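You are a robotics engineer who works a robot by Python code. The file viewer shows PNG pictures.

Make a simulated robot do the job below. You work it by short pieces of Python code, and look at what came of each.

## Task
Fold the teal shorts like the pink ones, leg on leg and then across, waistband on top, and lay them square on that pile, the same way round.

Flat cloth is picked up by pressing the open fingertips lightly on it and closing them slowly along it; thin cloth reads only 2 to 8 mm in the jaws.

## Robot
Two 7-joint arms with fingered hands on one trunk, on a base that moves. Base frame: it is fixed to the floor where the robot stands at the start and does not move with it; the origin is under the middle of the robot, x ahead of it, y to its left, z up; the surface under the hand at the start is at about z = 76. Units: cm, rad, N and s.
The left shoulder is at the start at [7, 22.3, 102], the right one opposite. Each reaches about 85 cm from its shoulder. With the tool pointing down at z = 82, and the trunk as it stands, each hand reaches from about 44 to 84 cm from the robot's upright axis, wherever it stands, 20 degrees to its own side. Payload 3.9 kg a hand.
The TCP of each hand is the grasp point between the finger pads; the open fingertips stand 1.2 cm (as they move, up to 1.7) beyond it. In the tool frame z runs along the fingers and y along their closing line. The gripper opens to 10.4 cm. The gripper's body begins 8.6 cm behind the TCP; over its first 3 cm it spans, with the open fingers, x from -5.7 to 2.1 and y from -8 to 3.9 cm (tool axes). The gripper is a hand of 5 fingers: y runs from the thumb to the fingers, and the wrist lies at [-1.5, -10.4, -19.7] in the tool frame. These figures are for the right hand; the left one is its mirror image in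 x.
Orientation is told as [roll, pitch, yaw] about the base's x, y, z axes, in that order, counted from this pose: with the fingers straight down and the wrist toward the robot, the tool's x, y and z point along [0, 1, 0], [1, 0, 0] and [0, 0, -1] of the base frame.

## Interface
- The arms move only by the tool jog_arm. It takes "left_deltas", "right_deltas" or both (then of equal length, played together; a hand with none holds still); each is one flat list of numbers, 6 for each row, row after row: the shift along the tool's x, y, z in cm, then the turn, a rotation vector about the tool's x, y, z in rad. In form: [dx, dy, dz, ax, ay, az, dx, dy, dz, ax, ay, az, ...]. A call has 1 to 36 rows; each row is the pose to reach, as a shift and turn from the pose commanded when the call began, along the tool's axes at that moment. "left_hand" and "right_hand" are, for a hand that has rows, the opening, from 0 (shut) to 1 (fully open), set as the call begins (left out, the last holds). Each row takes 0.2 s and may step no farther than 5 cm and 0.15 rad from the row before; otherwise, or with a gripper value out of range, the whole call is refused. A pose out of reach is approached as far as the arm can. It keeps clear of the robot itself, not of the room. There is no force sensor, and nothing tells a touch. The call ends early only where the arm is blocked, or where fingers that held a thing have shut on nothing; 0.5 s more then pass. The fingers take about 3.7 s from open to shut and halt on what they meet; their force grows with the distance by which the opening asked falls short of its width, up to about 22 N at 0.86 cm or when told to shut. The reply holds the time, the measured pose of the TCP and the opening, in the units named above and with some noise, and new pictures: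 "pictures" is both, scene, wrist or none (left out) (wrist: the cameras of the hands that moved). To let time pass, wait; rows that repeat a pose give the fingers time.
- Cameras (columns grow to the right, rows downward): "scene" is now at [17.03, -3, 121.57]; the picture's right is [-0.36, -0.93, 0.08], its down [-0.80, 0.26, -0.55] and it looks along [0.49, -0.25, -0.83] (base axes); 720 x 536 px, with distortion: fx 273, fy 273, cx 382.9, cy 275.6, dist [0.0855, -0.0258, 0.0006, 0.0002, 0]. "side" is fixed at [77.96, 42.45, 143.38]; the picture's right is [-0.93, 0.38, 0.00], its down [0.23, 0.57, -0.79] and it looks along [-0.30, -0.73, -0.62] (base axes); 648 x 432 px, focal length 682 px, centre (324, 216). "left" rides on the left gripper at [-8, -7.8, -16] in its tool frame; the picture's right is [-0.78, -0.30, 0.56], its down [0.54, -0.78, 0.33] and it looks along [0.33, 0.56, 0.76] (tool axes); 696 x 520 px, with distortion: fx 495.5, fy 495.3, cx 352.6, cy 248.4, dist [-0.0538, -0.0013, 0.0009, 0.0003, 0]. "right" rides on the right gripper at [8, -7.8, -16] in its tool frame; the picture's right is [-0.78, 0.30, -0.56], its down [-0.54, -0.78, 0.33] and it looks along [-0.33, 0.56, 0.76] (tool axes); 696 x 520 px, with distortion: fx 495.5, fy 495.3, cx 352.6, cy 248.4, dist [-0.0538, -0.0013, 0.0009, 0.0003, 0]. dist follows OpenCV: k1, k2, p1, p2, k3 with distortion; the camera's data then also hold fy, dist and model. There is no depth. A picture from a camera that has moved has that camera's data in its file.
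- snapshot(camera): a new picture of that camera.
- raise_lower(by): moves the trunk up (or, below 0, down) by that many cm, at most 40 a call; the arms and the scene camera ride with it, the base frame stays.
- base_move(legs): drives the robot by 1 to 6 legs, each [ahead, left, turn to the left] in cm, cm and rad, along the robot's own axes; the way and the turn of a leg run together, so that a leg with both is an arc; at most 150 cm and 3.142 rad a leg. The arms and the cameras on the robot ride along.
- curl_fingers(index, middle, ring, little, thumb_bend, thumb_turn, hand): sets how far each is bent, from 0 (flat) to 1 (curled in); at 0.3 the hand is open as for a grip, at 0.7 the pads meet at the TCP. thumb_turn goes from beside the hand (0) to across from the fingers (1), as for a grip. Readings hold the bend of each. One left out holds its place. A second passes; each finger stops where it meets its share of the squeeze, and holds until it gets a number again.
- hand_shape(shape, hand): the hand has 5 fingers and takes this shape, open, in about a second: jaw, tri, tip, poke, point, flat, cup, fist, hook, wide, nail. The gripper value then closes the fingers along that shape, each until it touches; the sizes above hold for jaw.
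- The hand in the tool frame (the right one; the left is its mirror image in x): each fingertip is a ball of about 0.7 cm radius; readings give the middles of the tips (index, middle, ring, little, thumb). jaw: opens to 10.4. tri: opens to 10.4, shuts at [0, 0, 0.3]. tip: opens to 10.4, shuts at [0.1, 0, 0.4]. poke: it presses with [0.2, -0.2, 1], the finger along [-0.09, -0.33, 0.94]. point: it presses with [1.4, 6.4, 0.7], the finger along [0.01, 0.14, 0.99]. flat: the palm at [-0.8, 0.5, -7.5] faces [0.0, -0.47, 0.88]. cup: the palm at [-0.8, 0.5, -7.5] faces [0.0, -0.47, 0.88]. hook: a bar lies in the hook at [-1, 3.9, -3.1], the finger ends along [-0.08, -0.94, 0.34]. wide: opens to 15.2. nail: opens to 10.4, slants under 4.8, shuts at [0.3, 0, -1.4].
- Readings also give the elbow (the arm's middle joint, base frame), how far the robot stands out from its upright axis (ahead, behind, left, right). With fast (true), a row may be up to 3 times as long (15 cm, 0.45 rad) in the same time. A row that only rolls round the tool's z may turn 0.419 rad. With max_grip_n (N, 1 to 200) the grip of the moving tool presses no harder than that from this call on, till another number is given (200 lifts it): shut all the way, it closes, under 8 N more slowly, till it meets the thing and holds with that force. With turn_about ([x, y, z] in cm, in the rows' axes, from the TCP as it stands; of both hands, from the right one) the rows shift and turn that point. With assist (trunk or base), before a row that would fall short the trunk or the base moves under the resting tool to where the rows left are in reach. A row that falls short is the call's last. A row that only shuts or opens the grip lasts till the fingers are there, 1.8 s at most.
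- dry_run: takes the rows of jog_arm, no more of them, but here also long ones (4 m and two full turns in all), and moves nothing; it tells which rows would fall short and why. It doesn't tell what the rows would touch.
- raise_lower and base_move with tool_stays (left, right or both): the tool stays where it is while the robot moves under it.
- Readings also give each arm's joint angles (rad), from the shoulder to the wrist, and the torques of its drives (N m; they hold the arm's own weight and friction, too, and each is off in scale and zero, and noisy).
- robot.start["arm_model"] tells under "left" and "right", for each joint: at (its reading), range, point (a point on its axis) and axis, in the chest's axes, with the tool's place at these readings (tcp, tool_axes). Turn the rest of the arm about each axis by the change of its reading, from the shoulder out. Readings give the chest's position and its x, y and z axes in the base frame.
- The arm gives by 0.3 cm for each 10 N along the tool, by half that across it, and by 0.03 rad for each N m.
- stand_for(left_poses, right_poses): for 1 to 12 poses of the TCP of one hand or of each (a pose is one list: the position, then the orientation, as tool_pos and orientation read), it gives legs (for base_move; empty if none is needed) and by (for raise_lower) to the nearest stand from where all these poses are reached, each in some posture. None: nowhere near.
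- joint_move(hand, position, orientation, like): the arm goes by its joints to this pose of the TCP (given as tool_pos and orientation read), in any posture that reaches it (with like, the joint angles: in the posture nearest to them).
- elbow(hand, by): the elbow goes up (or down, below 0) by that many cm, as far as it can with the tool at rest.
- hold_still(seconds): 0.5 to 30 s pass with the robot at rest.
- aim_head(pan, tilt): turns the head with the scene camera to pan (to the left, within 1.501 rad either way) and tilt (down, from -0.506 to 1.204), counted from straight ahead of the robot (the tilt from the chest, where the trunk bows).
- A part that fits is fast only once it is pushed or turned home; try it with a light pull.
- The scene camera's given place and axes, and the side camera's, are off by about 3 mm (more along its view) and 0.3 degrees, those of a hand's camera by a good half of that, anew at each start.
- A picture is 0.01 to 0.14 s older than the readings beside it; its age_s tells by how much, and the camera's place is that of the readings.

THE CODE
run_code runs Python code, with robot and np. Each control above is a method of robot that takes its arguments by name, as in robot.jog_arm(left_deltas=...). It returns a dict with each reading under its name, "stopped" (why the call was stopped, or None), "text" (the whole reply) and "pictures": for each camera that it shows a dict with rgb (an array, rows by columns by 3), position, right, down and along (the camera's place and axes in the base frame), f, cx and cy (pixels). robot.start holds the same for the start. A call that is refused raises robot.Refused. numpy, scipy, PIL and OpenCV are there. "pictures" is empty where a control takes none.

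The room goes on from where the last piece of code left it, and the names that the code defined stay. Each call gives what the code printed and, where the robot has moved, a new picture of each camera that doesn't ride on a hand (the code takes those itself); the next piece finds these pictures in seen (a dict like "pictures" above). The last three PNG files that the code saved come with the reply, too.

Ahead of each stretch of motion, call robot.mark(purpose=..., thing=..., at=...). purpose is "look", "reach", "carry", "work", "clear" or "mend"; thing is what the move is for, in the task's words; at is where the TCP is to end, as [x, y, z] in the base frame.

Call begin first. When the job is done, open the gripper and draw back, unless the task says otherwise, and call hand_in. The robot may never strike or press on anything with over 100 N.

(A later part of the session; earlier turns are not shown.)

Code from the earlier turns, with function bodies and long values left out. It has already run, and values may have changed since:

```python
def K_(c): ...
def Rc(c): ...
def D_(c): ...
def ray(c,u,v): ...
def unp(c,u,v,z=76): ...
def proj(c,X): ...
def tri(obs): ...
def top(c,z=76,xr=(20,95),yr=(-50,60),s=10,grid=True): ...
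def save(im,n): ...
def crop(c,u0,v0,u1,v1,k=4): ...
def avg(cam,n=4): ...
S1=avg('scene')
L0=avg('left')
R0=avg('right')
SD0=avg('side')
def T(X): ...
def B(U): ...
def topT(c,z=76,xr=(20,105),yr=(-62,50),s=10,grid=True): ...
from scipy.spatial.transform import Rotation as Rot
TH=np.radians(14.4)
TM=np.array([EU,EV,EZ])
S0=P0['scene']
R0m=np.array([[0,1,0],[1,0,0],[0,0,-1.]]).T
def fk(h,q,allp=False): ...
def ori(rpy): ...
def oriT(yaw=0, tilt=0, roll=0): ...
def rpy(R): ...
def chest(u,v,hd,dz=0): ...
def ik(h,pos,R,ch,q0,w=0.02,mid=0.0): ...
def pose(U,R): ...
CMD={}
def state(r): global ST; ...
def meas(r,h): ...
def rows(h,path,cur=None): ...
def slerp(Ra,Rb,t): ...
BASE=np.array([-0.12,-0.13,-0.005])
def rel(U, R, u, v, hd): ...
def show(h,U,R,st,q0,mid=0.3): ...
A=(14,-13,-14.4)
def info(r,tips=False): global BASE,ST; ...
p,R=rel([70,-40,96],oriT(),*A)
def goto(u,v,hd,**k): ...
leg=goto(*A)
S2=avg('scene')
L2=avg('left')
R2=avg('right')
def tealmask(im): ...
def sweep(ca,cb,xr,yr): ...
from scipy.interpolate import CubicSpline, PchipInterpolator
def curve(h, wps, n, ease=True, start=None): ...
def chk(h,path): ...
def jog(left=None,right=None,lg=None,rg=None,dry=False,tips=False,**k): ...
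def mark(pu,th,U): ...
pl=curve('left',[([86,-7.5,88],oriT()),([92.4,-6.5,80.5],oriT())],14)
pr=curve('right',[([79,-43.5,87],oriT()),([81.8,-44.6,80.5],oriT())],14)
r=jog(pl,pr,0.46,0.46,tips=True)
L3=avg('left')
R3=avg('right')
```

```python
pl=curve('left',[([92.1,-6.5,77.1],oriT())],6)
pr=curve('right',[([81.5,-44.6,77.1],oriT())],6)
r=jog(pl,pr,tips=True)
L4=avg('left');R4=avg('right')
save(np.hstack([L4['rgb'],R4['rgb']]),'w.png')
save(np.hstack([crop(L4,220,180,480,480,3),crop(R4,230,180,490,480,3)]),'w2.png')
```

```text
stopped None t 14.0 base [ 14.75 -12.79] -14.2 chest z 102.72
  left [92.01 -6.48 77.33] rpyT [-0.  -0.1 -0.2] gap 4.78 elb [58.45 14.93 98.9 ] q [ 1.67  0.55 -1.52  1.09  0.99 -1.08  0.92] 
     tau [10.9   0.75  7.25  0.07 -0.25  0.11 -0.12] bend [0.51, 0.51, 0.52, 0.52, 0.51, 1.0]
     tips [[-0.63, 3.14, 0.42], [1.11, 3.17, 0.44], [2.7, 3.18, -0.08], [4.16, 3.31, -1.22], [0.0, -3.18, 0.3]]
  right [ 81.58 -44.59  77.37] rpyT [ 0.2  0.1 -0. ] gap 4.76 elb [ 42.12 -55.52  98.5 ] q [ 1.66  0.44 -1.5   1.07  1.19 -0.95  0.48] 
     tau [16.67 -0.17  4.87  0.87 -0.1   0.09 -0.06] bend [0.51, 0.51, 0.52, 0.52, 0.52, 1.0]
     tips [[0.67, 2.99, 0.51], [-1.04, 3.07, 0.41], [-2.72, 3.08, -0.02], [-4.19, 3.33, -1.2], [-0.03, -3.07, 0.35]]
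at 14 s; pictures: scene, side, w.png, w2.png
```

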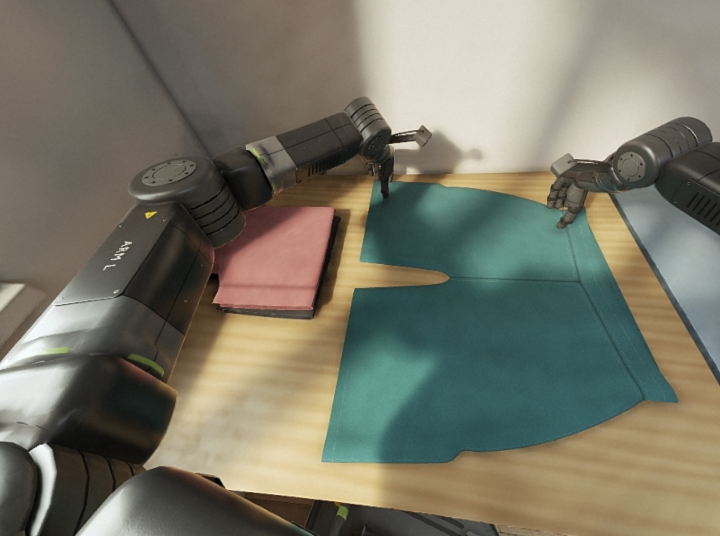

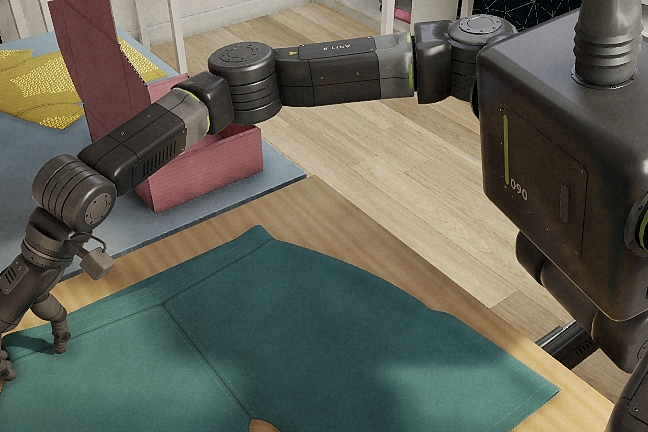

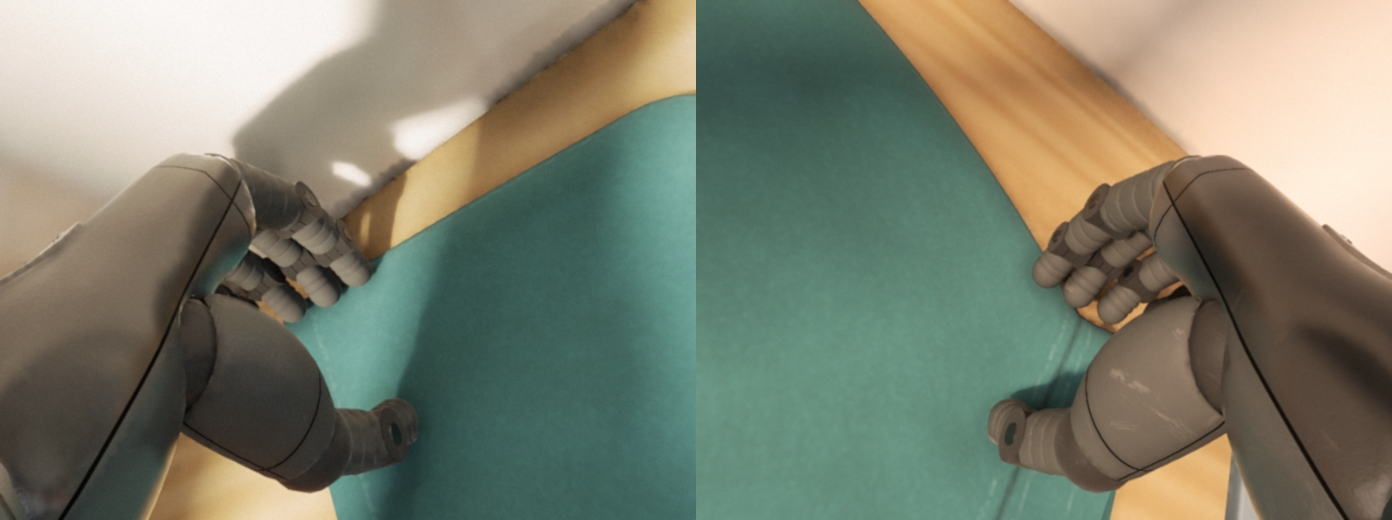

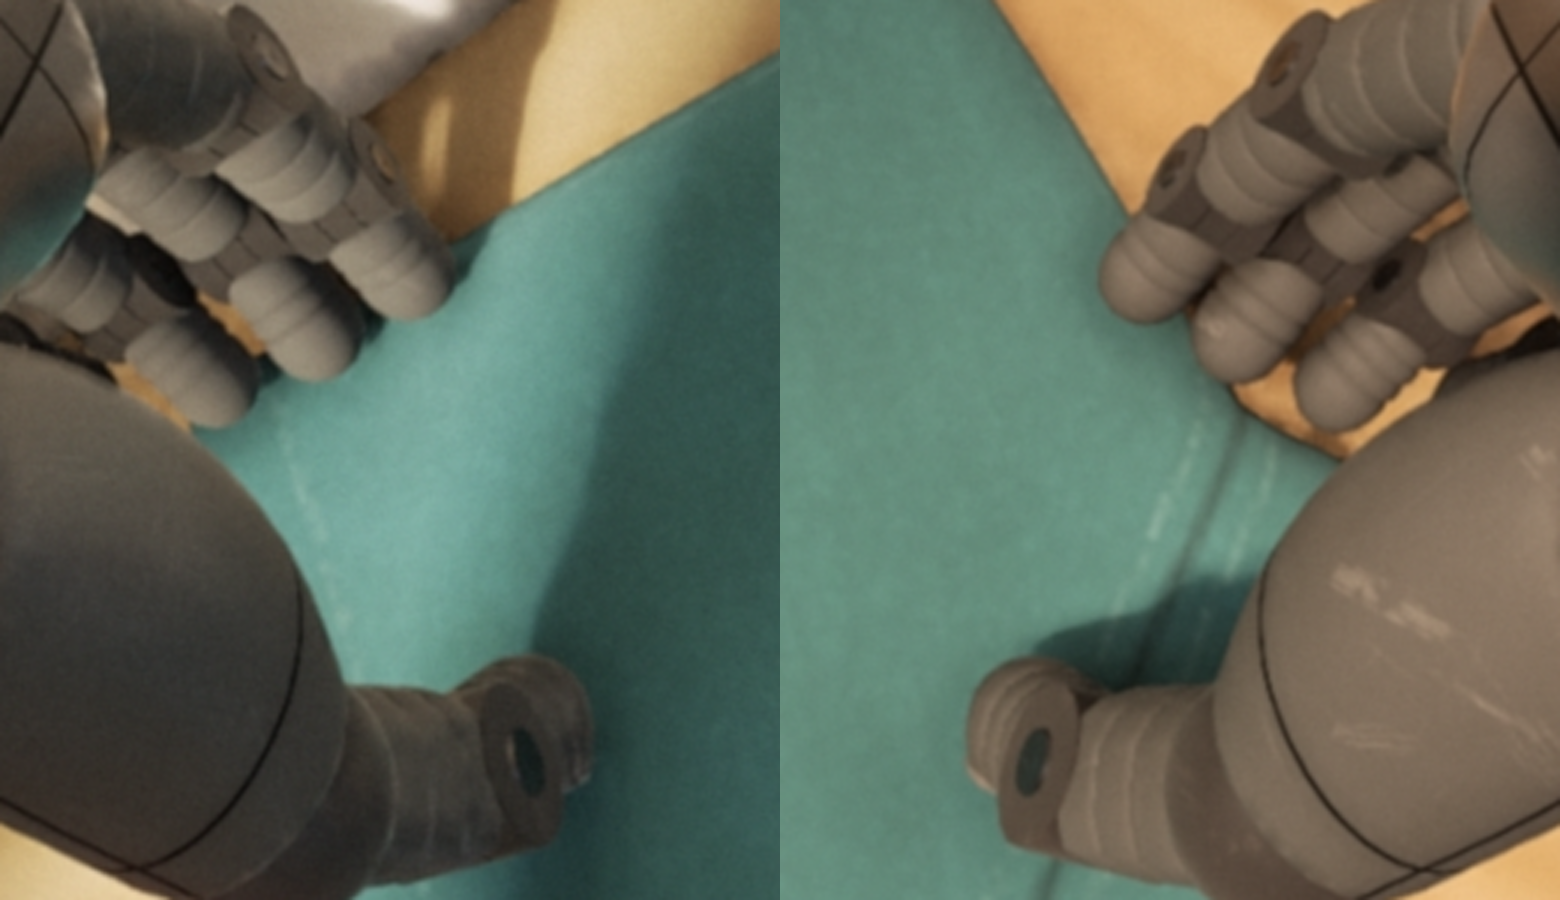

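```python
def lin(U0,U1,R,n,z=None): return [(B(np.array(U0)+(np.array(U1)-U0)*(k/n)),R) for k in range(1,n+1)]
pl=lin([92.1,-6.5,76.9],[89.9,-6.5,76.9],oriT(),8);pl+=[pl[-1]]*3
pr=lin([81.5,-44.6,76.95],[79.3,-44.6,76.95],oriT(),8);pr+=[pr[-1]]*3
r=jog(pl,pr,0,0,tips=True)
def wr(name='w.png',zoom=True):
    global LW,RW
    LW=avg('left',2);RW=avg('right',2)
    save(np.hstack([LW['rgb'],RW['rgb']]),name)
    if zoom: save(np.hstack([crop(LW,220,180,480,480,3),crop(RW,230,180,490,480,3)]),'w2.png')
wr()
```

```text
stopped None t 16.8 base [ 14.75 -12.79] -14.2 chest z 102.74
  left [89.85 -6.52 77.34] rpyT [ 0.   0.  -0.2] gap 0.0 elb [57.93 16.51 98.8 ] q [ 1.67  0.61 -1.52  1.21  0.96 -1.12  0.99] 
     tau [ 8.6   1.95  5.98 -0.18 -0.44 -0.02 -0.13] bend [0.7, 0.71, 0.71, 0.72, 0.68, 1.0]
     tips [[-0.74, 0.18, 0.47], [0.99, 0.28, 0.36], [2.73, -0.05, 0.14], [4.28, 0.2, -1.16], [-0.15, -1.25, 0.28]]
  right [ 79.41 -44.49  77.48] rpyT [ 0.3 -0.1  0.1] gap 0.0 elb [ 40.7  -57.43  98.9 ] q [ 1.67  0.51 -1.53  1.21  1.16 -0.95  0.56] 
     tau [14.09  0.55  3.3   0.83 -0.15 -0.29 -0.05] bend [0.68, 0.7, 0.71, 0.72, 0.7, 1.0]
     tips [[0.74, 0.42, 0.5], [-1.06, 0.48, 0.51], [-2.72, 0.02, 0.04], [-4.31, 0.08, -1.21], [-0.05, -1.01, 0.39]]
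at 17 s; pictures: scene, side, w.png, w2.png
```

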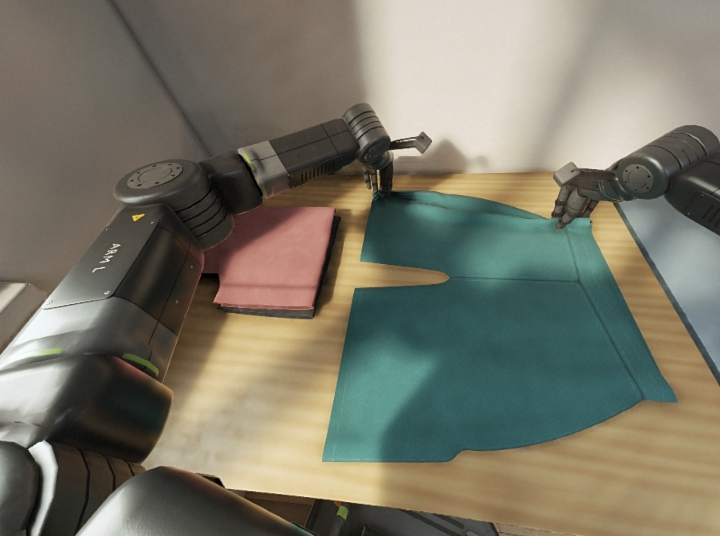

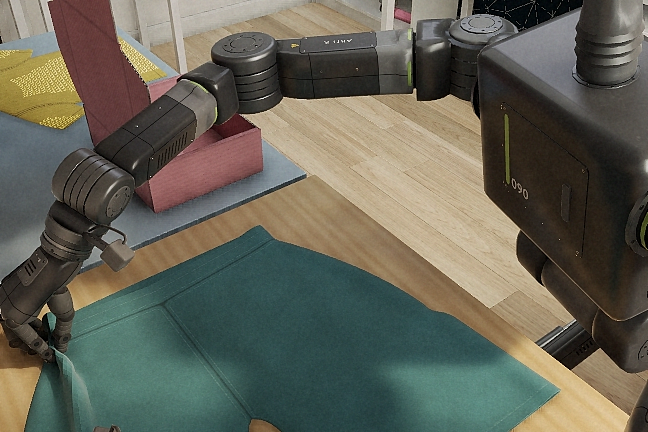

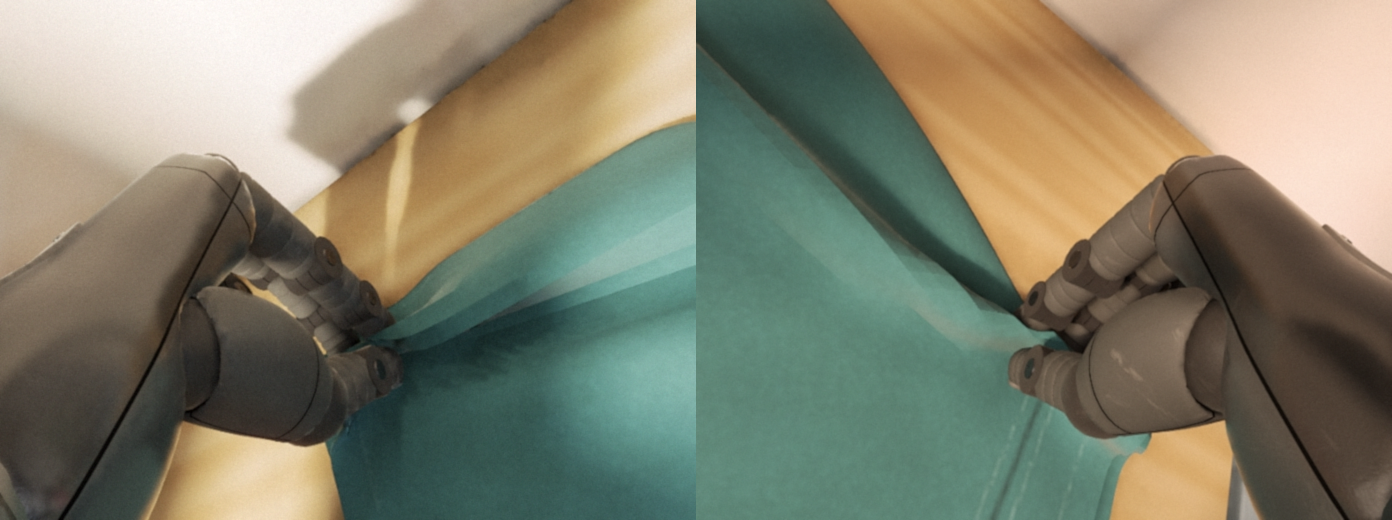

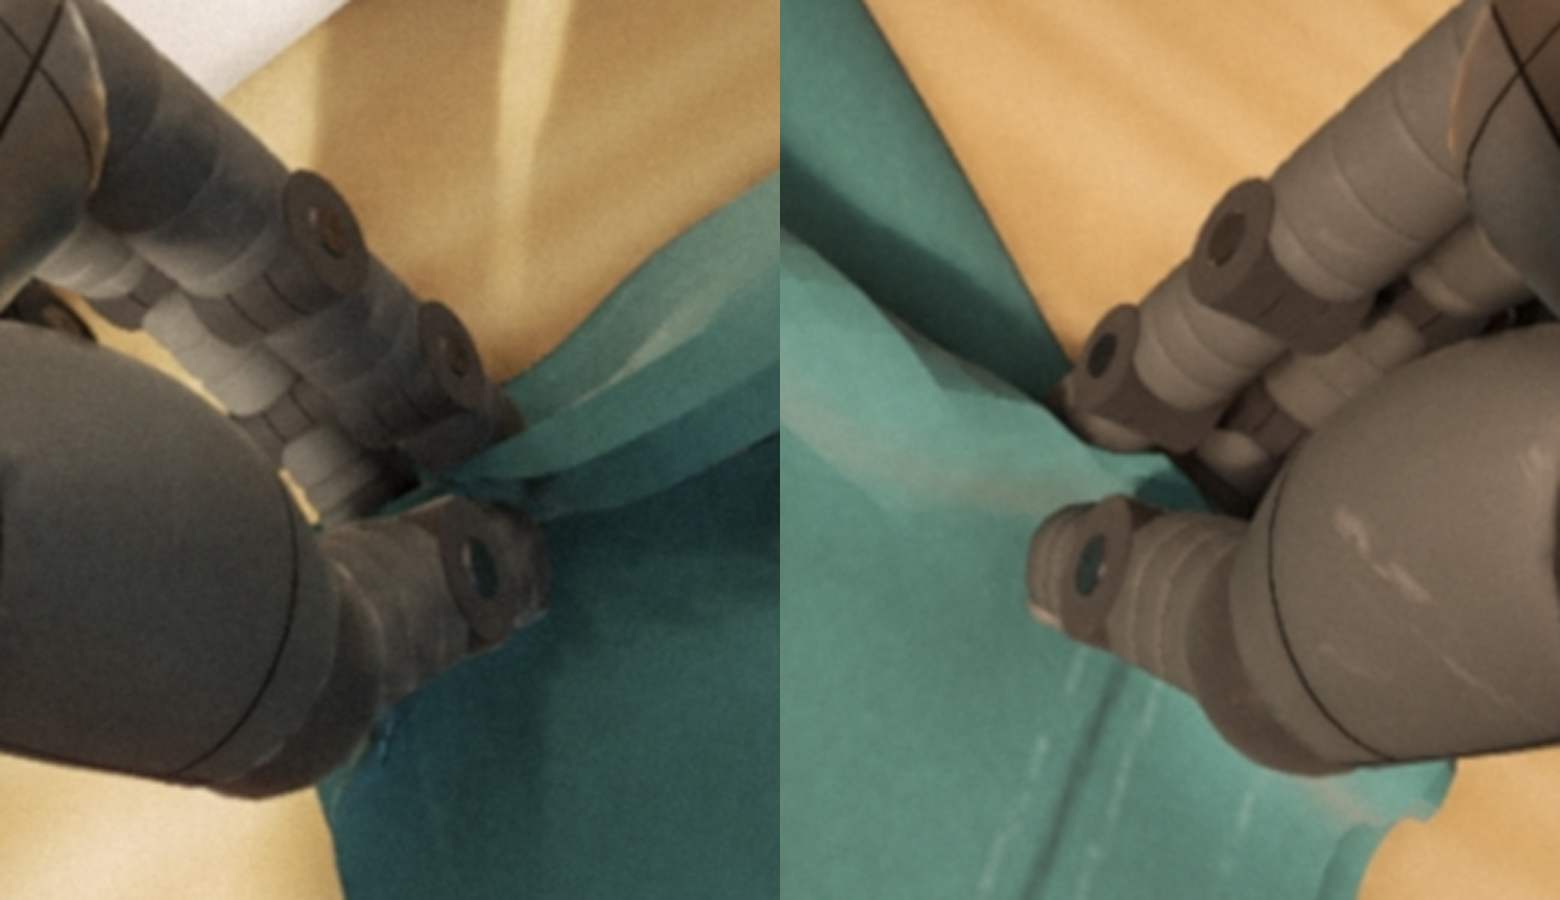

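```python
AX=64.5
def arcpt(h,a,tilt):
    a=np.radians(a)
    r0,v={'left':(25.3,-6.5),'right':(14.8,-44.6)}[h]
    r1={'left':24.6,'right':14.2}[h]
    rr=r0+(r1-r0)*a/np.pi
    return B([AX+rr*np.cos(a),v,77.2+(rr-1.6)*np.sin(a)]),oriT(0,tilt)
def ease(t): return t-0.8*np.sin(2*np.pi*t)/(2*np.pi)
n=10
pl=[arcpt('left',40*ease(k/n),0) for k in range(1,n+1)]
pr=[arcpt('right',40*ease(k/n),0) for k in range(1,n+1)]
jog(pl,pr,dry=True)
mark('work','teal shorts, leg on leg',[40,-6.5,79])
r=jog(pl,pr,tips=True)
wr(zoom=False)
save(crop(seen['scene'] if False else avg('scene',2),280,80,720,480,3),'s.png')
```

```text
[array([2.91, 0.  ]), array([1.63, 0.  ])] every row is in reach
left 
stopped None t 19.5 base [ 14.75 -12.79] -14.2 chest z 102.78
  left [83.71 -6.48 92.49] rpyT [ 0.1 -0.1 -0.2] gap 0.0 elb [ 56.61  19.84 105.8 ] q [ 1.92  0.71 -1.45  1.5   1.1  -1.45  1.03] 
     tau [10.41  0.45  9.7  -1.41 -0.62  0.2  -0.12] bend [0.7, 0.71, 0.71, 0.72, 0.68, 1.0]
     tips [[-0.73, 0.29, 0.41], [1.07, 0.27, 0.43], [2.73, -0.05, 0.14], [4.28, 0.2, -1.16], [-0.18, -1.15, 0.36]]
  right [ 75.74 -44.56  85.57] rpyT [ 0.2  0.2 -0. ] gap 0.0 elb [ 38.26 -60.1  102.8 ] q [ 1.8   0.62 -1.49  1.42  1.22 -1.12  0.62] 
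     tau [18.8   0.41  8.19  0.49 -0.58  0.22  0.03] bend [0.68, 0.71, 0.72, 0.72, 0.7, 1.0]
     tips [[0.64, 0.47, 0.51], [-1.35, 0.32, 0.49], [-2.82, -0.01, -0.03], [-4.31, 0.08, -1.21], [-0.05, -1.01, 0.39]]
at 20 s; pictures: scene, side, w.png, s.png
```

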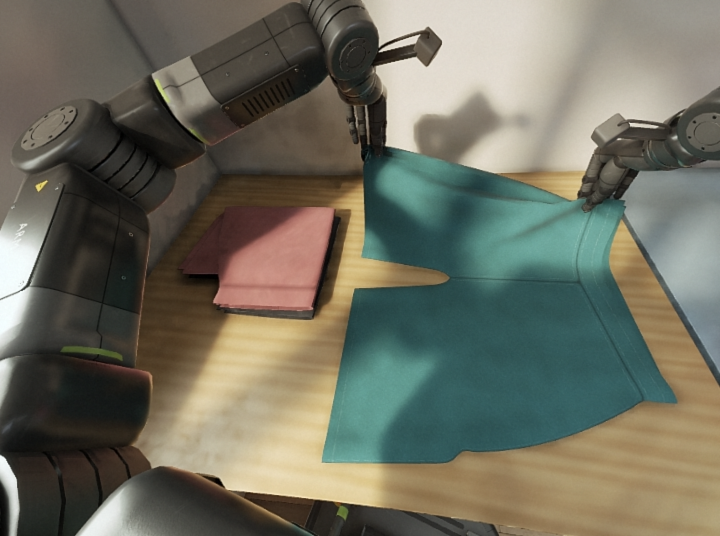

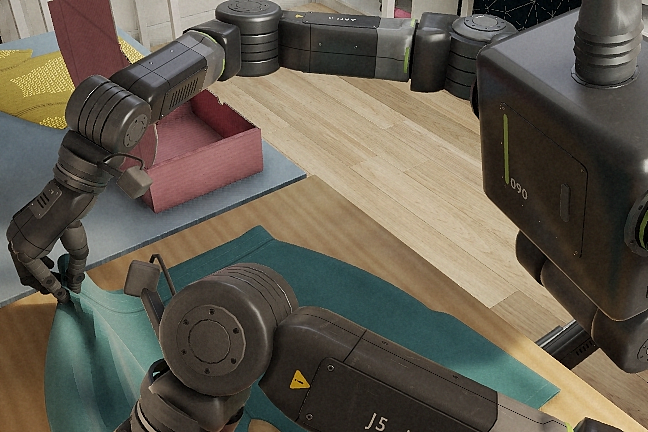

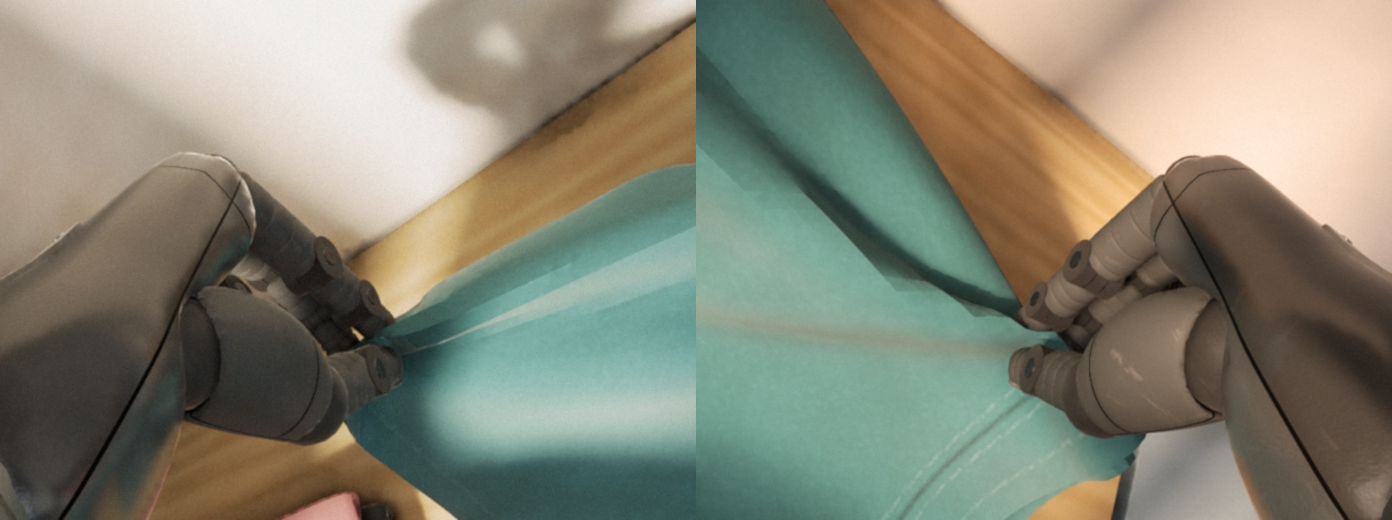

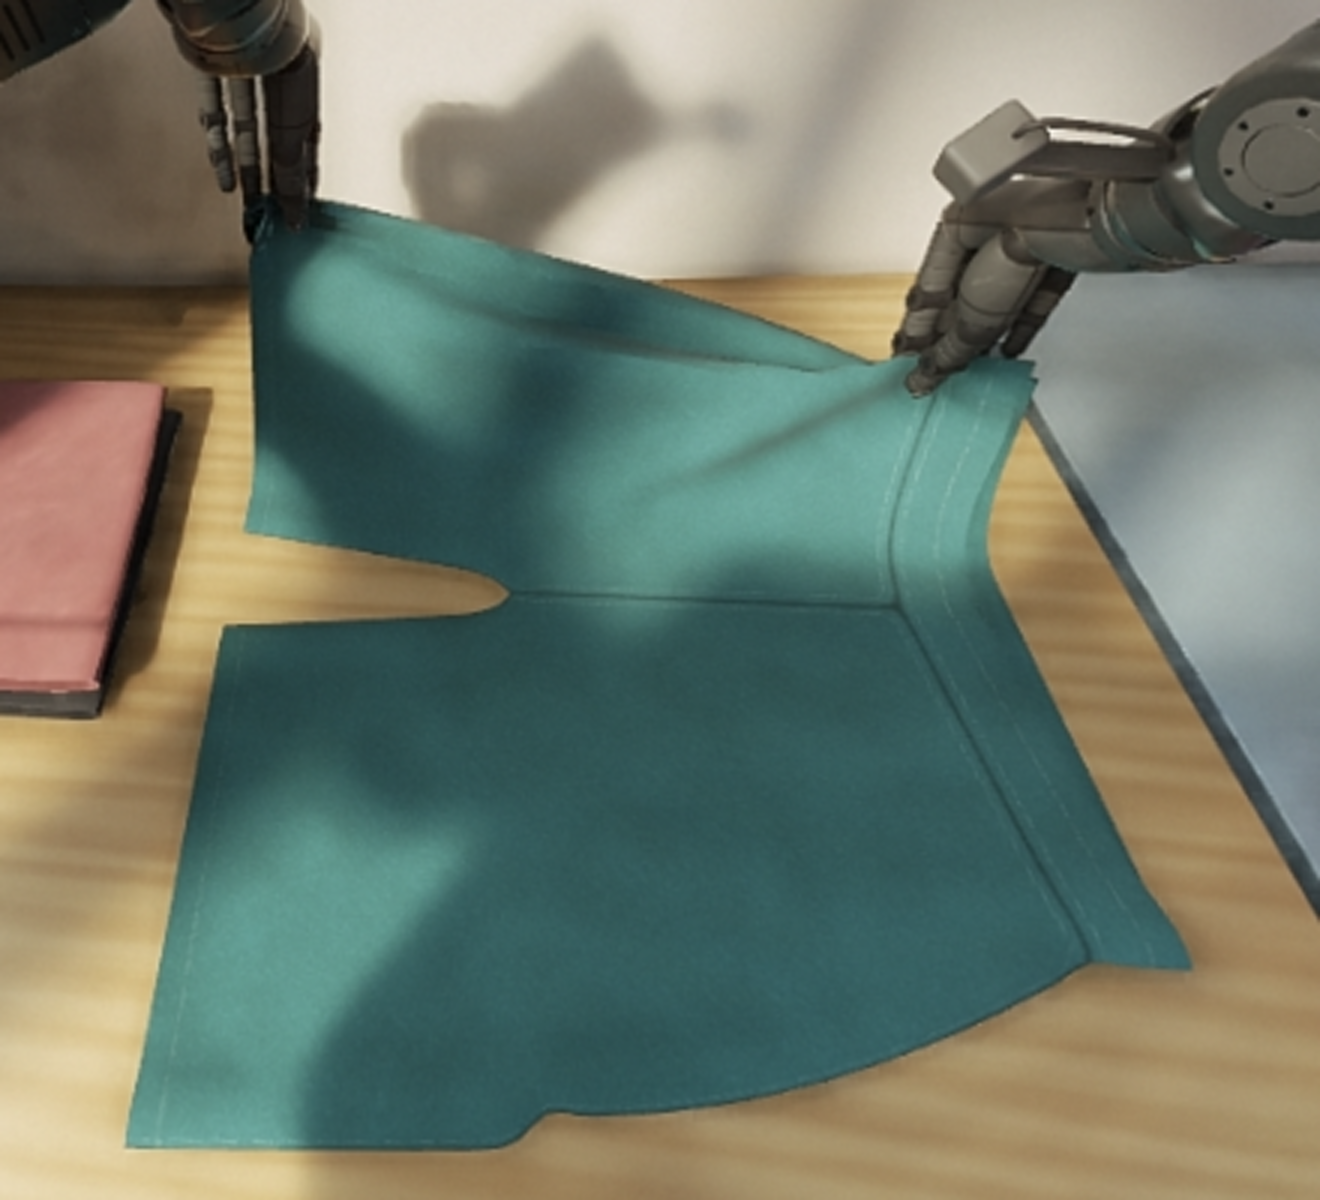

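```python
def tl(a): return float(np.interp(a,[0,80,110,180],[0,0,12,40]))
n=14
As=[40+(108-40)*ease(k/n) for k in range(1,n+1)]
pl=[arcpt('left',a,tl(a)) for a in As];pr=[arcpt('right',a,tl(a)) for a in As]
jog(pl,pr,dry=True)
qs={h:np.array(ST[h+'_joint angles']) for h in ['left','right']}
Bst=(-7,-27,15)
for h,pp in (('left',pl),('right',pr)):
    q=show(h,T(pp[-1][0]),pp[-1][1],(14.75,-12.8,-14.2),qs[h])
    q=show(h,T(pp[-1][0]),pp[-1][1],Bst,q)
    for a in [140,160,178]:
        p_,R_=arcpt(h,a,tl(a));q=show(h,T(p_),R_,Bst,q)
    for U,yw in ([( [45,-15,92],45),([39,-23,77.5],90)] if h=='left' else [([55,-35,90],45),([61.5,-23,77.5],90)]):
        q=show(h,U,oriT(yw),Bst,q)
```

```text
[array([3.75, 0.06]), array([2.17, 0.06])] every row is in reach
left 
left [56.81 -6.5  99.34] [ 2.5   0.81 -1.61  2.47  1.45 -1.74  1.83] 0.01 elbow [ 50.08  24.38 117.62] wrist [ 42.75  -5.   116.67]
left [56.81 -6.5  99.34] [ 1.96  0.38 -1.37  1.39  1.1  -1.25  0.8 ] 0.0 elbow [ 20.91  14.12 107.91] wrist [ 42.74  -4.99 116.66]
left [45.54 -6.5  92.08] [ 1.75  0.69 -1.39  2.12  0.64 -1.31  1.24] 0.0 elbow [ 14.64  21.83 101.34] wrist [ 27.98  -5.   105.85]
left [41.31 -6.5  85.09] [ 1.19  0.72 -1.15  2.33  0.14 -1.35  1.16] 0.0 elbow [ 9.86 21.55 88.18] wrist [22.01 -5.   96.28]
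left [39.91 -6.5  78.  ] [ 0.6   0.63 -0.88  2.29 -0.29 -1.08  0.98] 0.0 elbow [ 0.52 16.7  77.04] wrist [19.36 -5.   86.68]
left [45, -15, 92] [ 2.26  0.09 -1.82  1.58  1.44 -1.62  1.96] 0.0 elbow [ 22.13   4.9  116.47] wrist [ 36.56 -21.32 111.72]
left [39, -23, 77.5] [ 1.99 -0.31 -1.96  1.28  1.7  -1.82  2.81] 0.01 elbow [ 26.13  -7.28 107.43] wrist [ 37.51 -33.44  97.22]
right [ 60.04 -44.6   89.41] [ 1.68  1.09 -1.28  2.21  1.   -1.22  0.93] 0.0 elbow [ 25.41 -67.58 100.87] wrist [ 45.97 -46.1  106.73]
right [ 60.04 -44.6   89.41] [ 1.69  1.12 -1.31  1.87  0.87 -1.3   1.04] 0.0 elbow [ 28.47 -70.18 101.04] wrist [ 45.96 -46.09 106.72]
right [ 53.52 -44.6   85.38] [ 1.29  1.27 -1.12  2.26  0.43 -1.3   1.33] 0.0 elbow [ 23.62 -73.71  97.26] wrist [ 35.96 -46.09  99.15]
right [ 51.09 -44.6   81.53] [ 0.63  1.19 -0.66  2.36  0.02 -1.29  1.35] 0.01 elbow [ 19.94 -73.9   90.48] wrist [ 31.79 -46.1   92.71]
right [ 50.3  -44.6   77.64] [ 0.16  0.87 -0.3   2.32 -0.33 -1.11  1.16] 0.01 elbow [ 12.7  -70.46  80.42] wrist [ 29.75 -46.1   86.31]
right [55, -35, 90] [ 1.7   0.98 -1.22  1.73  1.43 -1.23  0.22] 0.0 elbow [ 31.46 -66.83 101.05] wrist [ 48.68 -43.44 109.72]
right [61.5, -23, 77.5] [ 1.52  0.39 -1.08  0.84  1.66 -1.31 -0.99] 0.0 elbow [ 37.43 -49.51  94.78] wrist [ 63.01 -33.44  97.22]
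at 20 s; pictures: scene, side
```

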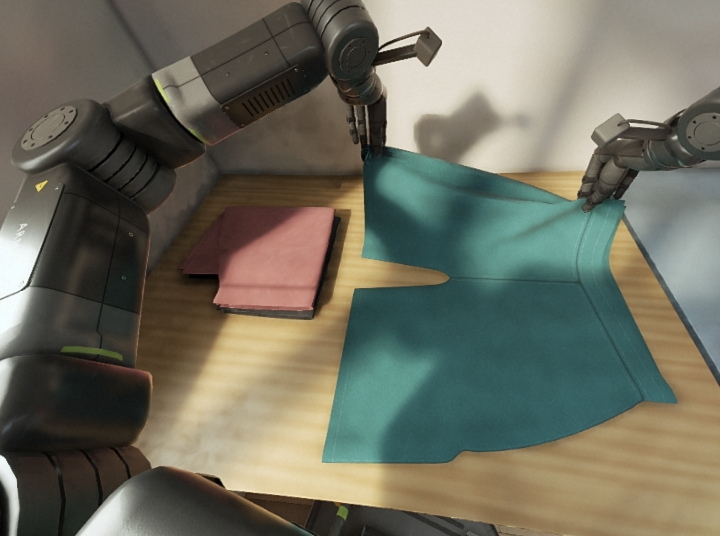

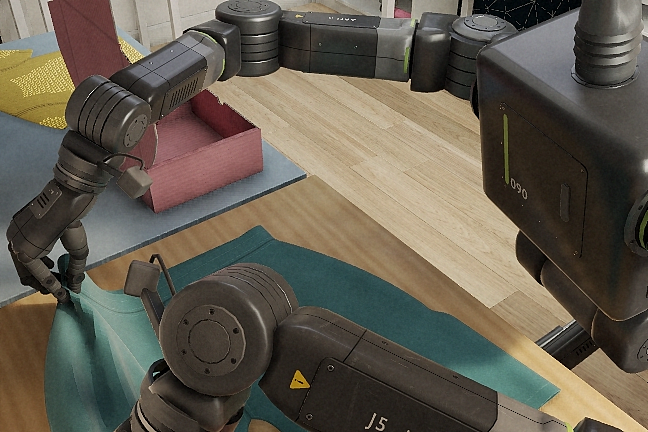

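```python
n=12
As=[40+(97-40)*ease(k/n) for k in range(1,n+1)]
pl=[arcpt('left',a,tl(a)) for a in As];pr=[arcpt('right',a,tl(a)) for a in As]
r=jog(pl,pr)
save(crop(avg('scene',2),280,80,720,480,3),'s.png')
if r['stopped'] is None:
    # one arc leg: chord turned back by half the turn
    def arcleg(u,v,hd):
        l=goto(u,v,hd);t=l[2]
        if abs(t)<1e-3: return l
        M=np.array([[np.sin(t),-(1-np.cos(t))],[1-np.cos(t),np.sin(t)]])/t
        a=np.linalg.solve(M,l[:2]);return [float(a[0]),float(a[1]),t]
    print(goto(*Bst),arcleg(*Bst))
    r=robot.base_move(legs=[arcleg(*Bst)],tool_stays='both');info(r)
    if r['stopped']: print(r['text'])
```

```text
stopped None t 22.6 base [ 14.75 -12.79] -14.2 chest z 102.62
  left [ 61.38  -6.55 100.37] rpyT [ 0.1 -6.8 -0. ] gap 0.0 elb [ 51.87  24.68 113.4 ] q [ 2.3   0.85 -1.45  2.28  1.38 -1.79  1.59] 
     tau [ 6.74 -1.2   7.51 -3.77 -0.61 -0.57 -0.17] bend [0.7, 0.71, 0.71, 0.72, 0.68, 1.0]
  right [ 62.75 -44.61  89.88] rpyT [ 0.2 -6.7 -0.1] gap 0.0 elb [ 28.1  -66.68 103.8 ] q [ 1.87  0.99 -1.45  2.05  1.13 -1.2   0.9 ] 
     tau [13.58 -0.38  8.31 -0.55 -0.66  0.14 -0.06] bend [0.68, 0.71, 0.72, 0.72, 0.7, 1.0]
[-17.592893902365567, -19.11988199749237, 0.5101268000863329] [-22.086495385622868, -14.216139591860374, 0.5101268000863329]
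stopped None t 29.1 base [ -7.39 -26.85] 14.9 chest z 102.69
  left [ 61.37  -6.51 100.4 ] rpyT [ 0.1 -6.6  0.1] gap 0.0 elb [ 22.71   8.83 110.5 ] q [ 2.04  0.2  -1.46  0.99  1.29 -1.2   0.59] 
     tau [12.6   2.51  7.81 -0.68 -0.66  0.58 -0.15] bend [0.7, 0.71, 0.71, 0.72, 0.68, 1.0]
  right [ 62.68 -44.54  89.87] rpyT [-0.2 -6.7 -0. ] gap 0.0 elb [ 29.84 -68.37 103.5 ] q [ 1.85  1.04 -1.46  1.68  1.01 -1.27  0.96] 
     tau [14.88  0.12  8.07  0.31 -0.76  0.12  0.  ] bend [0.68, 0.71, 0.72, 0.72, 0.7, 1.0]
at 30 s; pictures: scene, side, s.png
```

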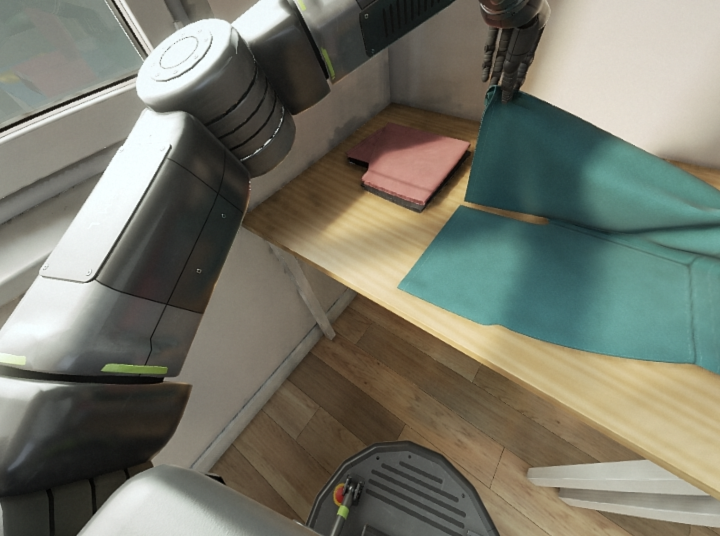

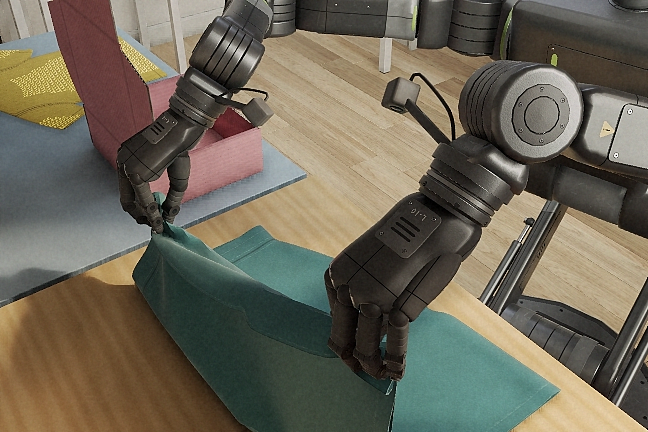

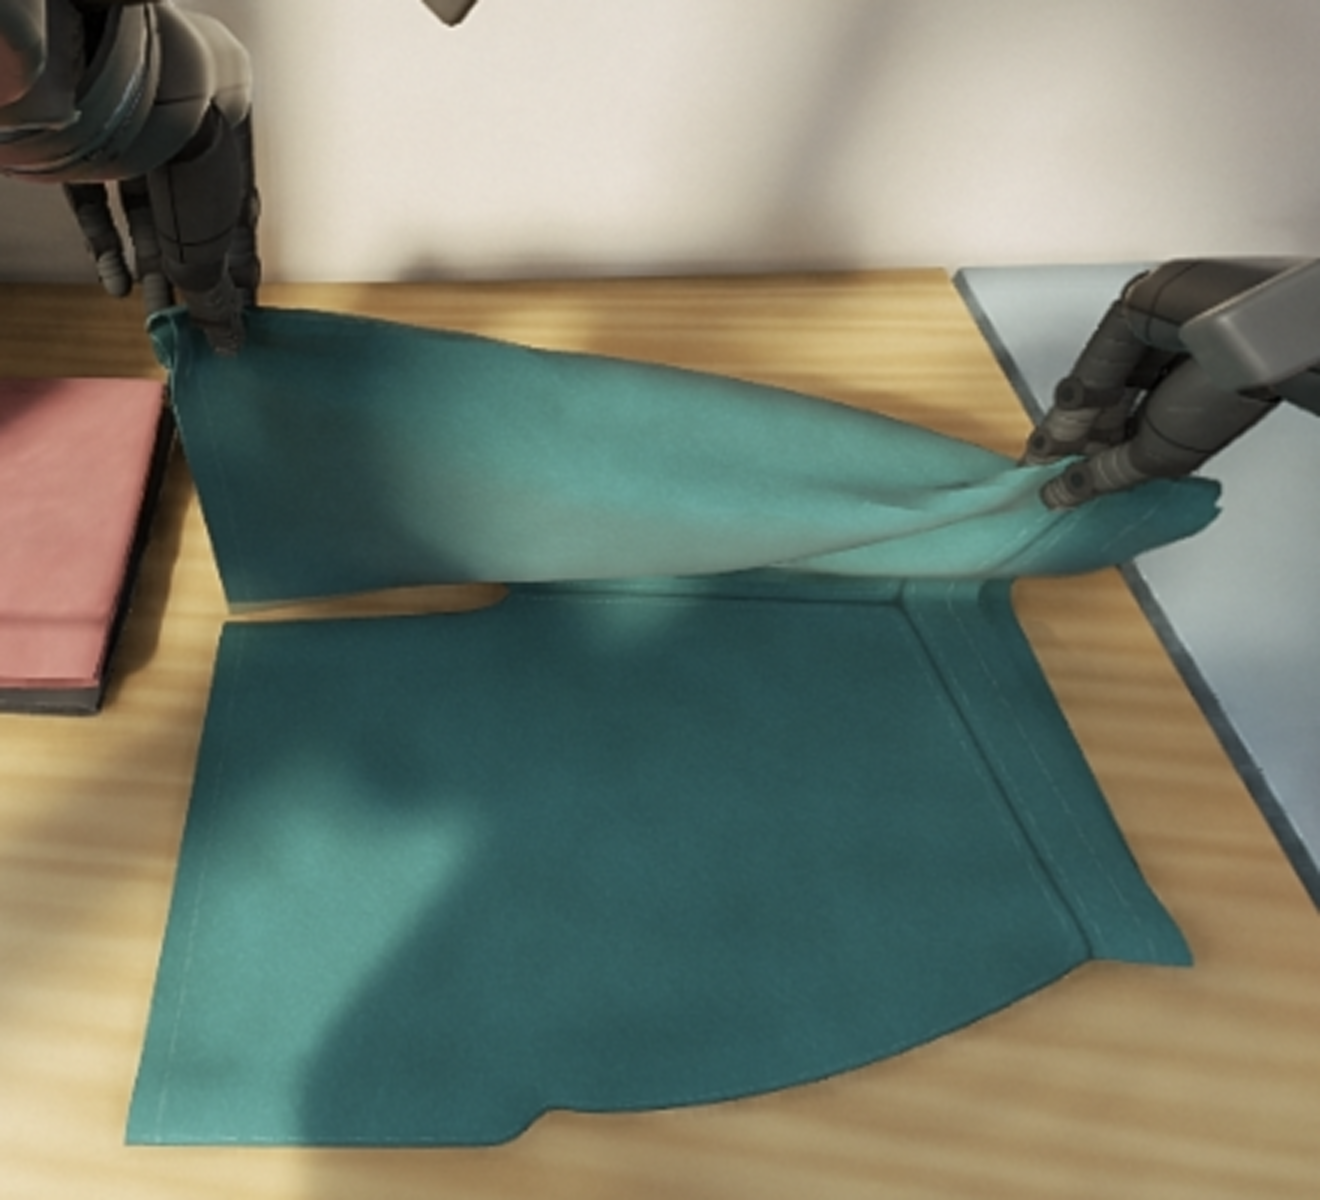

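```python
for h in ['left','right']: print(T(CMD[h][0]),T(meas(r,h)[0]))
mark('look','teal shorts',[61.4,-6.5,100.4])
robot.aim_head(pan=-0.2,tilt=0.75)
mark('work','teal shorts, leg on leg',[40,-6.5,79])
n=14
As=[97+(163-97)*ease(k/n) for k in range(1,n+1)]
pl=[arcpt('left',a,tl(a)) for a in As];pr=[arcpt('right',a,tl(a)) for a in As]
jog(pl,pr,dry=True)
r=jog(pl,pr)
wr(zoom=False)
S=avg('scene');SD=avg('side')
save(crop(S,150,80,650,430,3),'s.png')
save(crop(SD,0,100,648,432,2),'sd.png')
```

```text
[ 61.46  -6.5  100.35] [ 61.37  -6.51 100.4 ]
[ 62.74 -44.6   89.98] [ 62.68 -44.54  89.87]
[array([3.54, 0.06]), array([2.02, 0.06])] every row is in reach
left 
stopped None t 34.5 base [ -7.38 -26.84] 14.9 chest z 102.71
  left [40.74 -6.53 84.12] rpyT [  0.3 -32.9  -0.1] gap 0.0 elb [11.62 23.55 98.4 ] q [ 1.65  0.78 -1.7   2.34  0.11 -1.3   1.57] 
     tau [ 7.    2.27  8.53  0.58 -0.95 -0.34 -0.19] bend [0.7, 0.71, 0.71, 0.72, 0.68, 1.0]
  right [ 50.75 -44.56  80.84] rpyT [ -0.  -33.1   0.1] gap 0.0 elb [ 22.5  -74.43  98.4 ] q [ 1.44  1.31 -1.62  2.36 -0.02 -1.29  1.68] 
     tau [ 8.35  4.02  6.65  1.79 -1.04 -0.28  0.02] bend [0.68, 0.71, 0.72, 0.72, 0.7, 1.0]
at 36 s; pictures: scene, side, w.png, s.png, sd.png
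```

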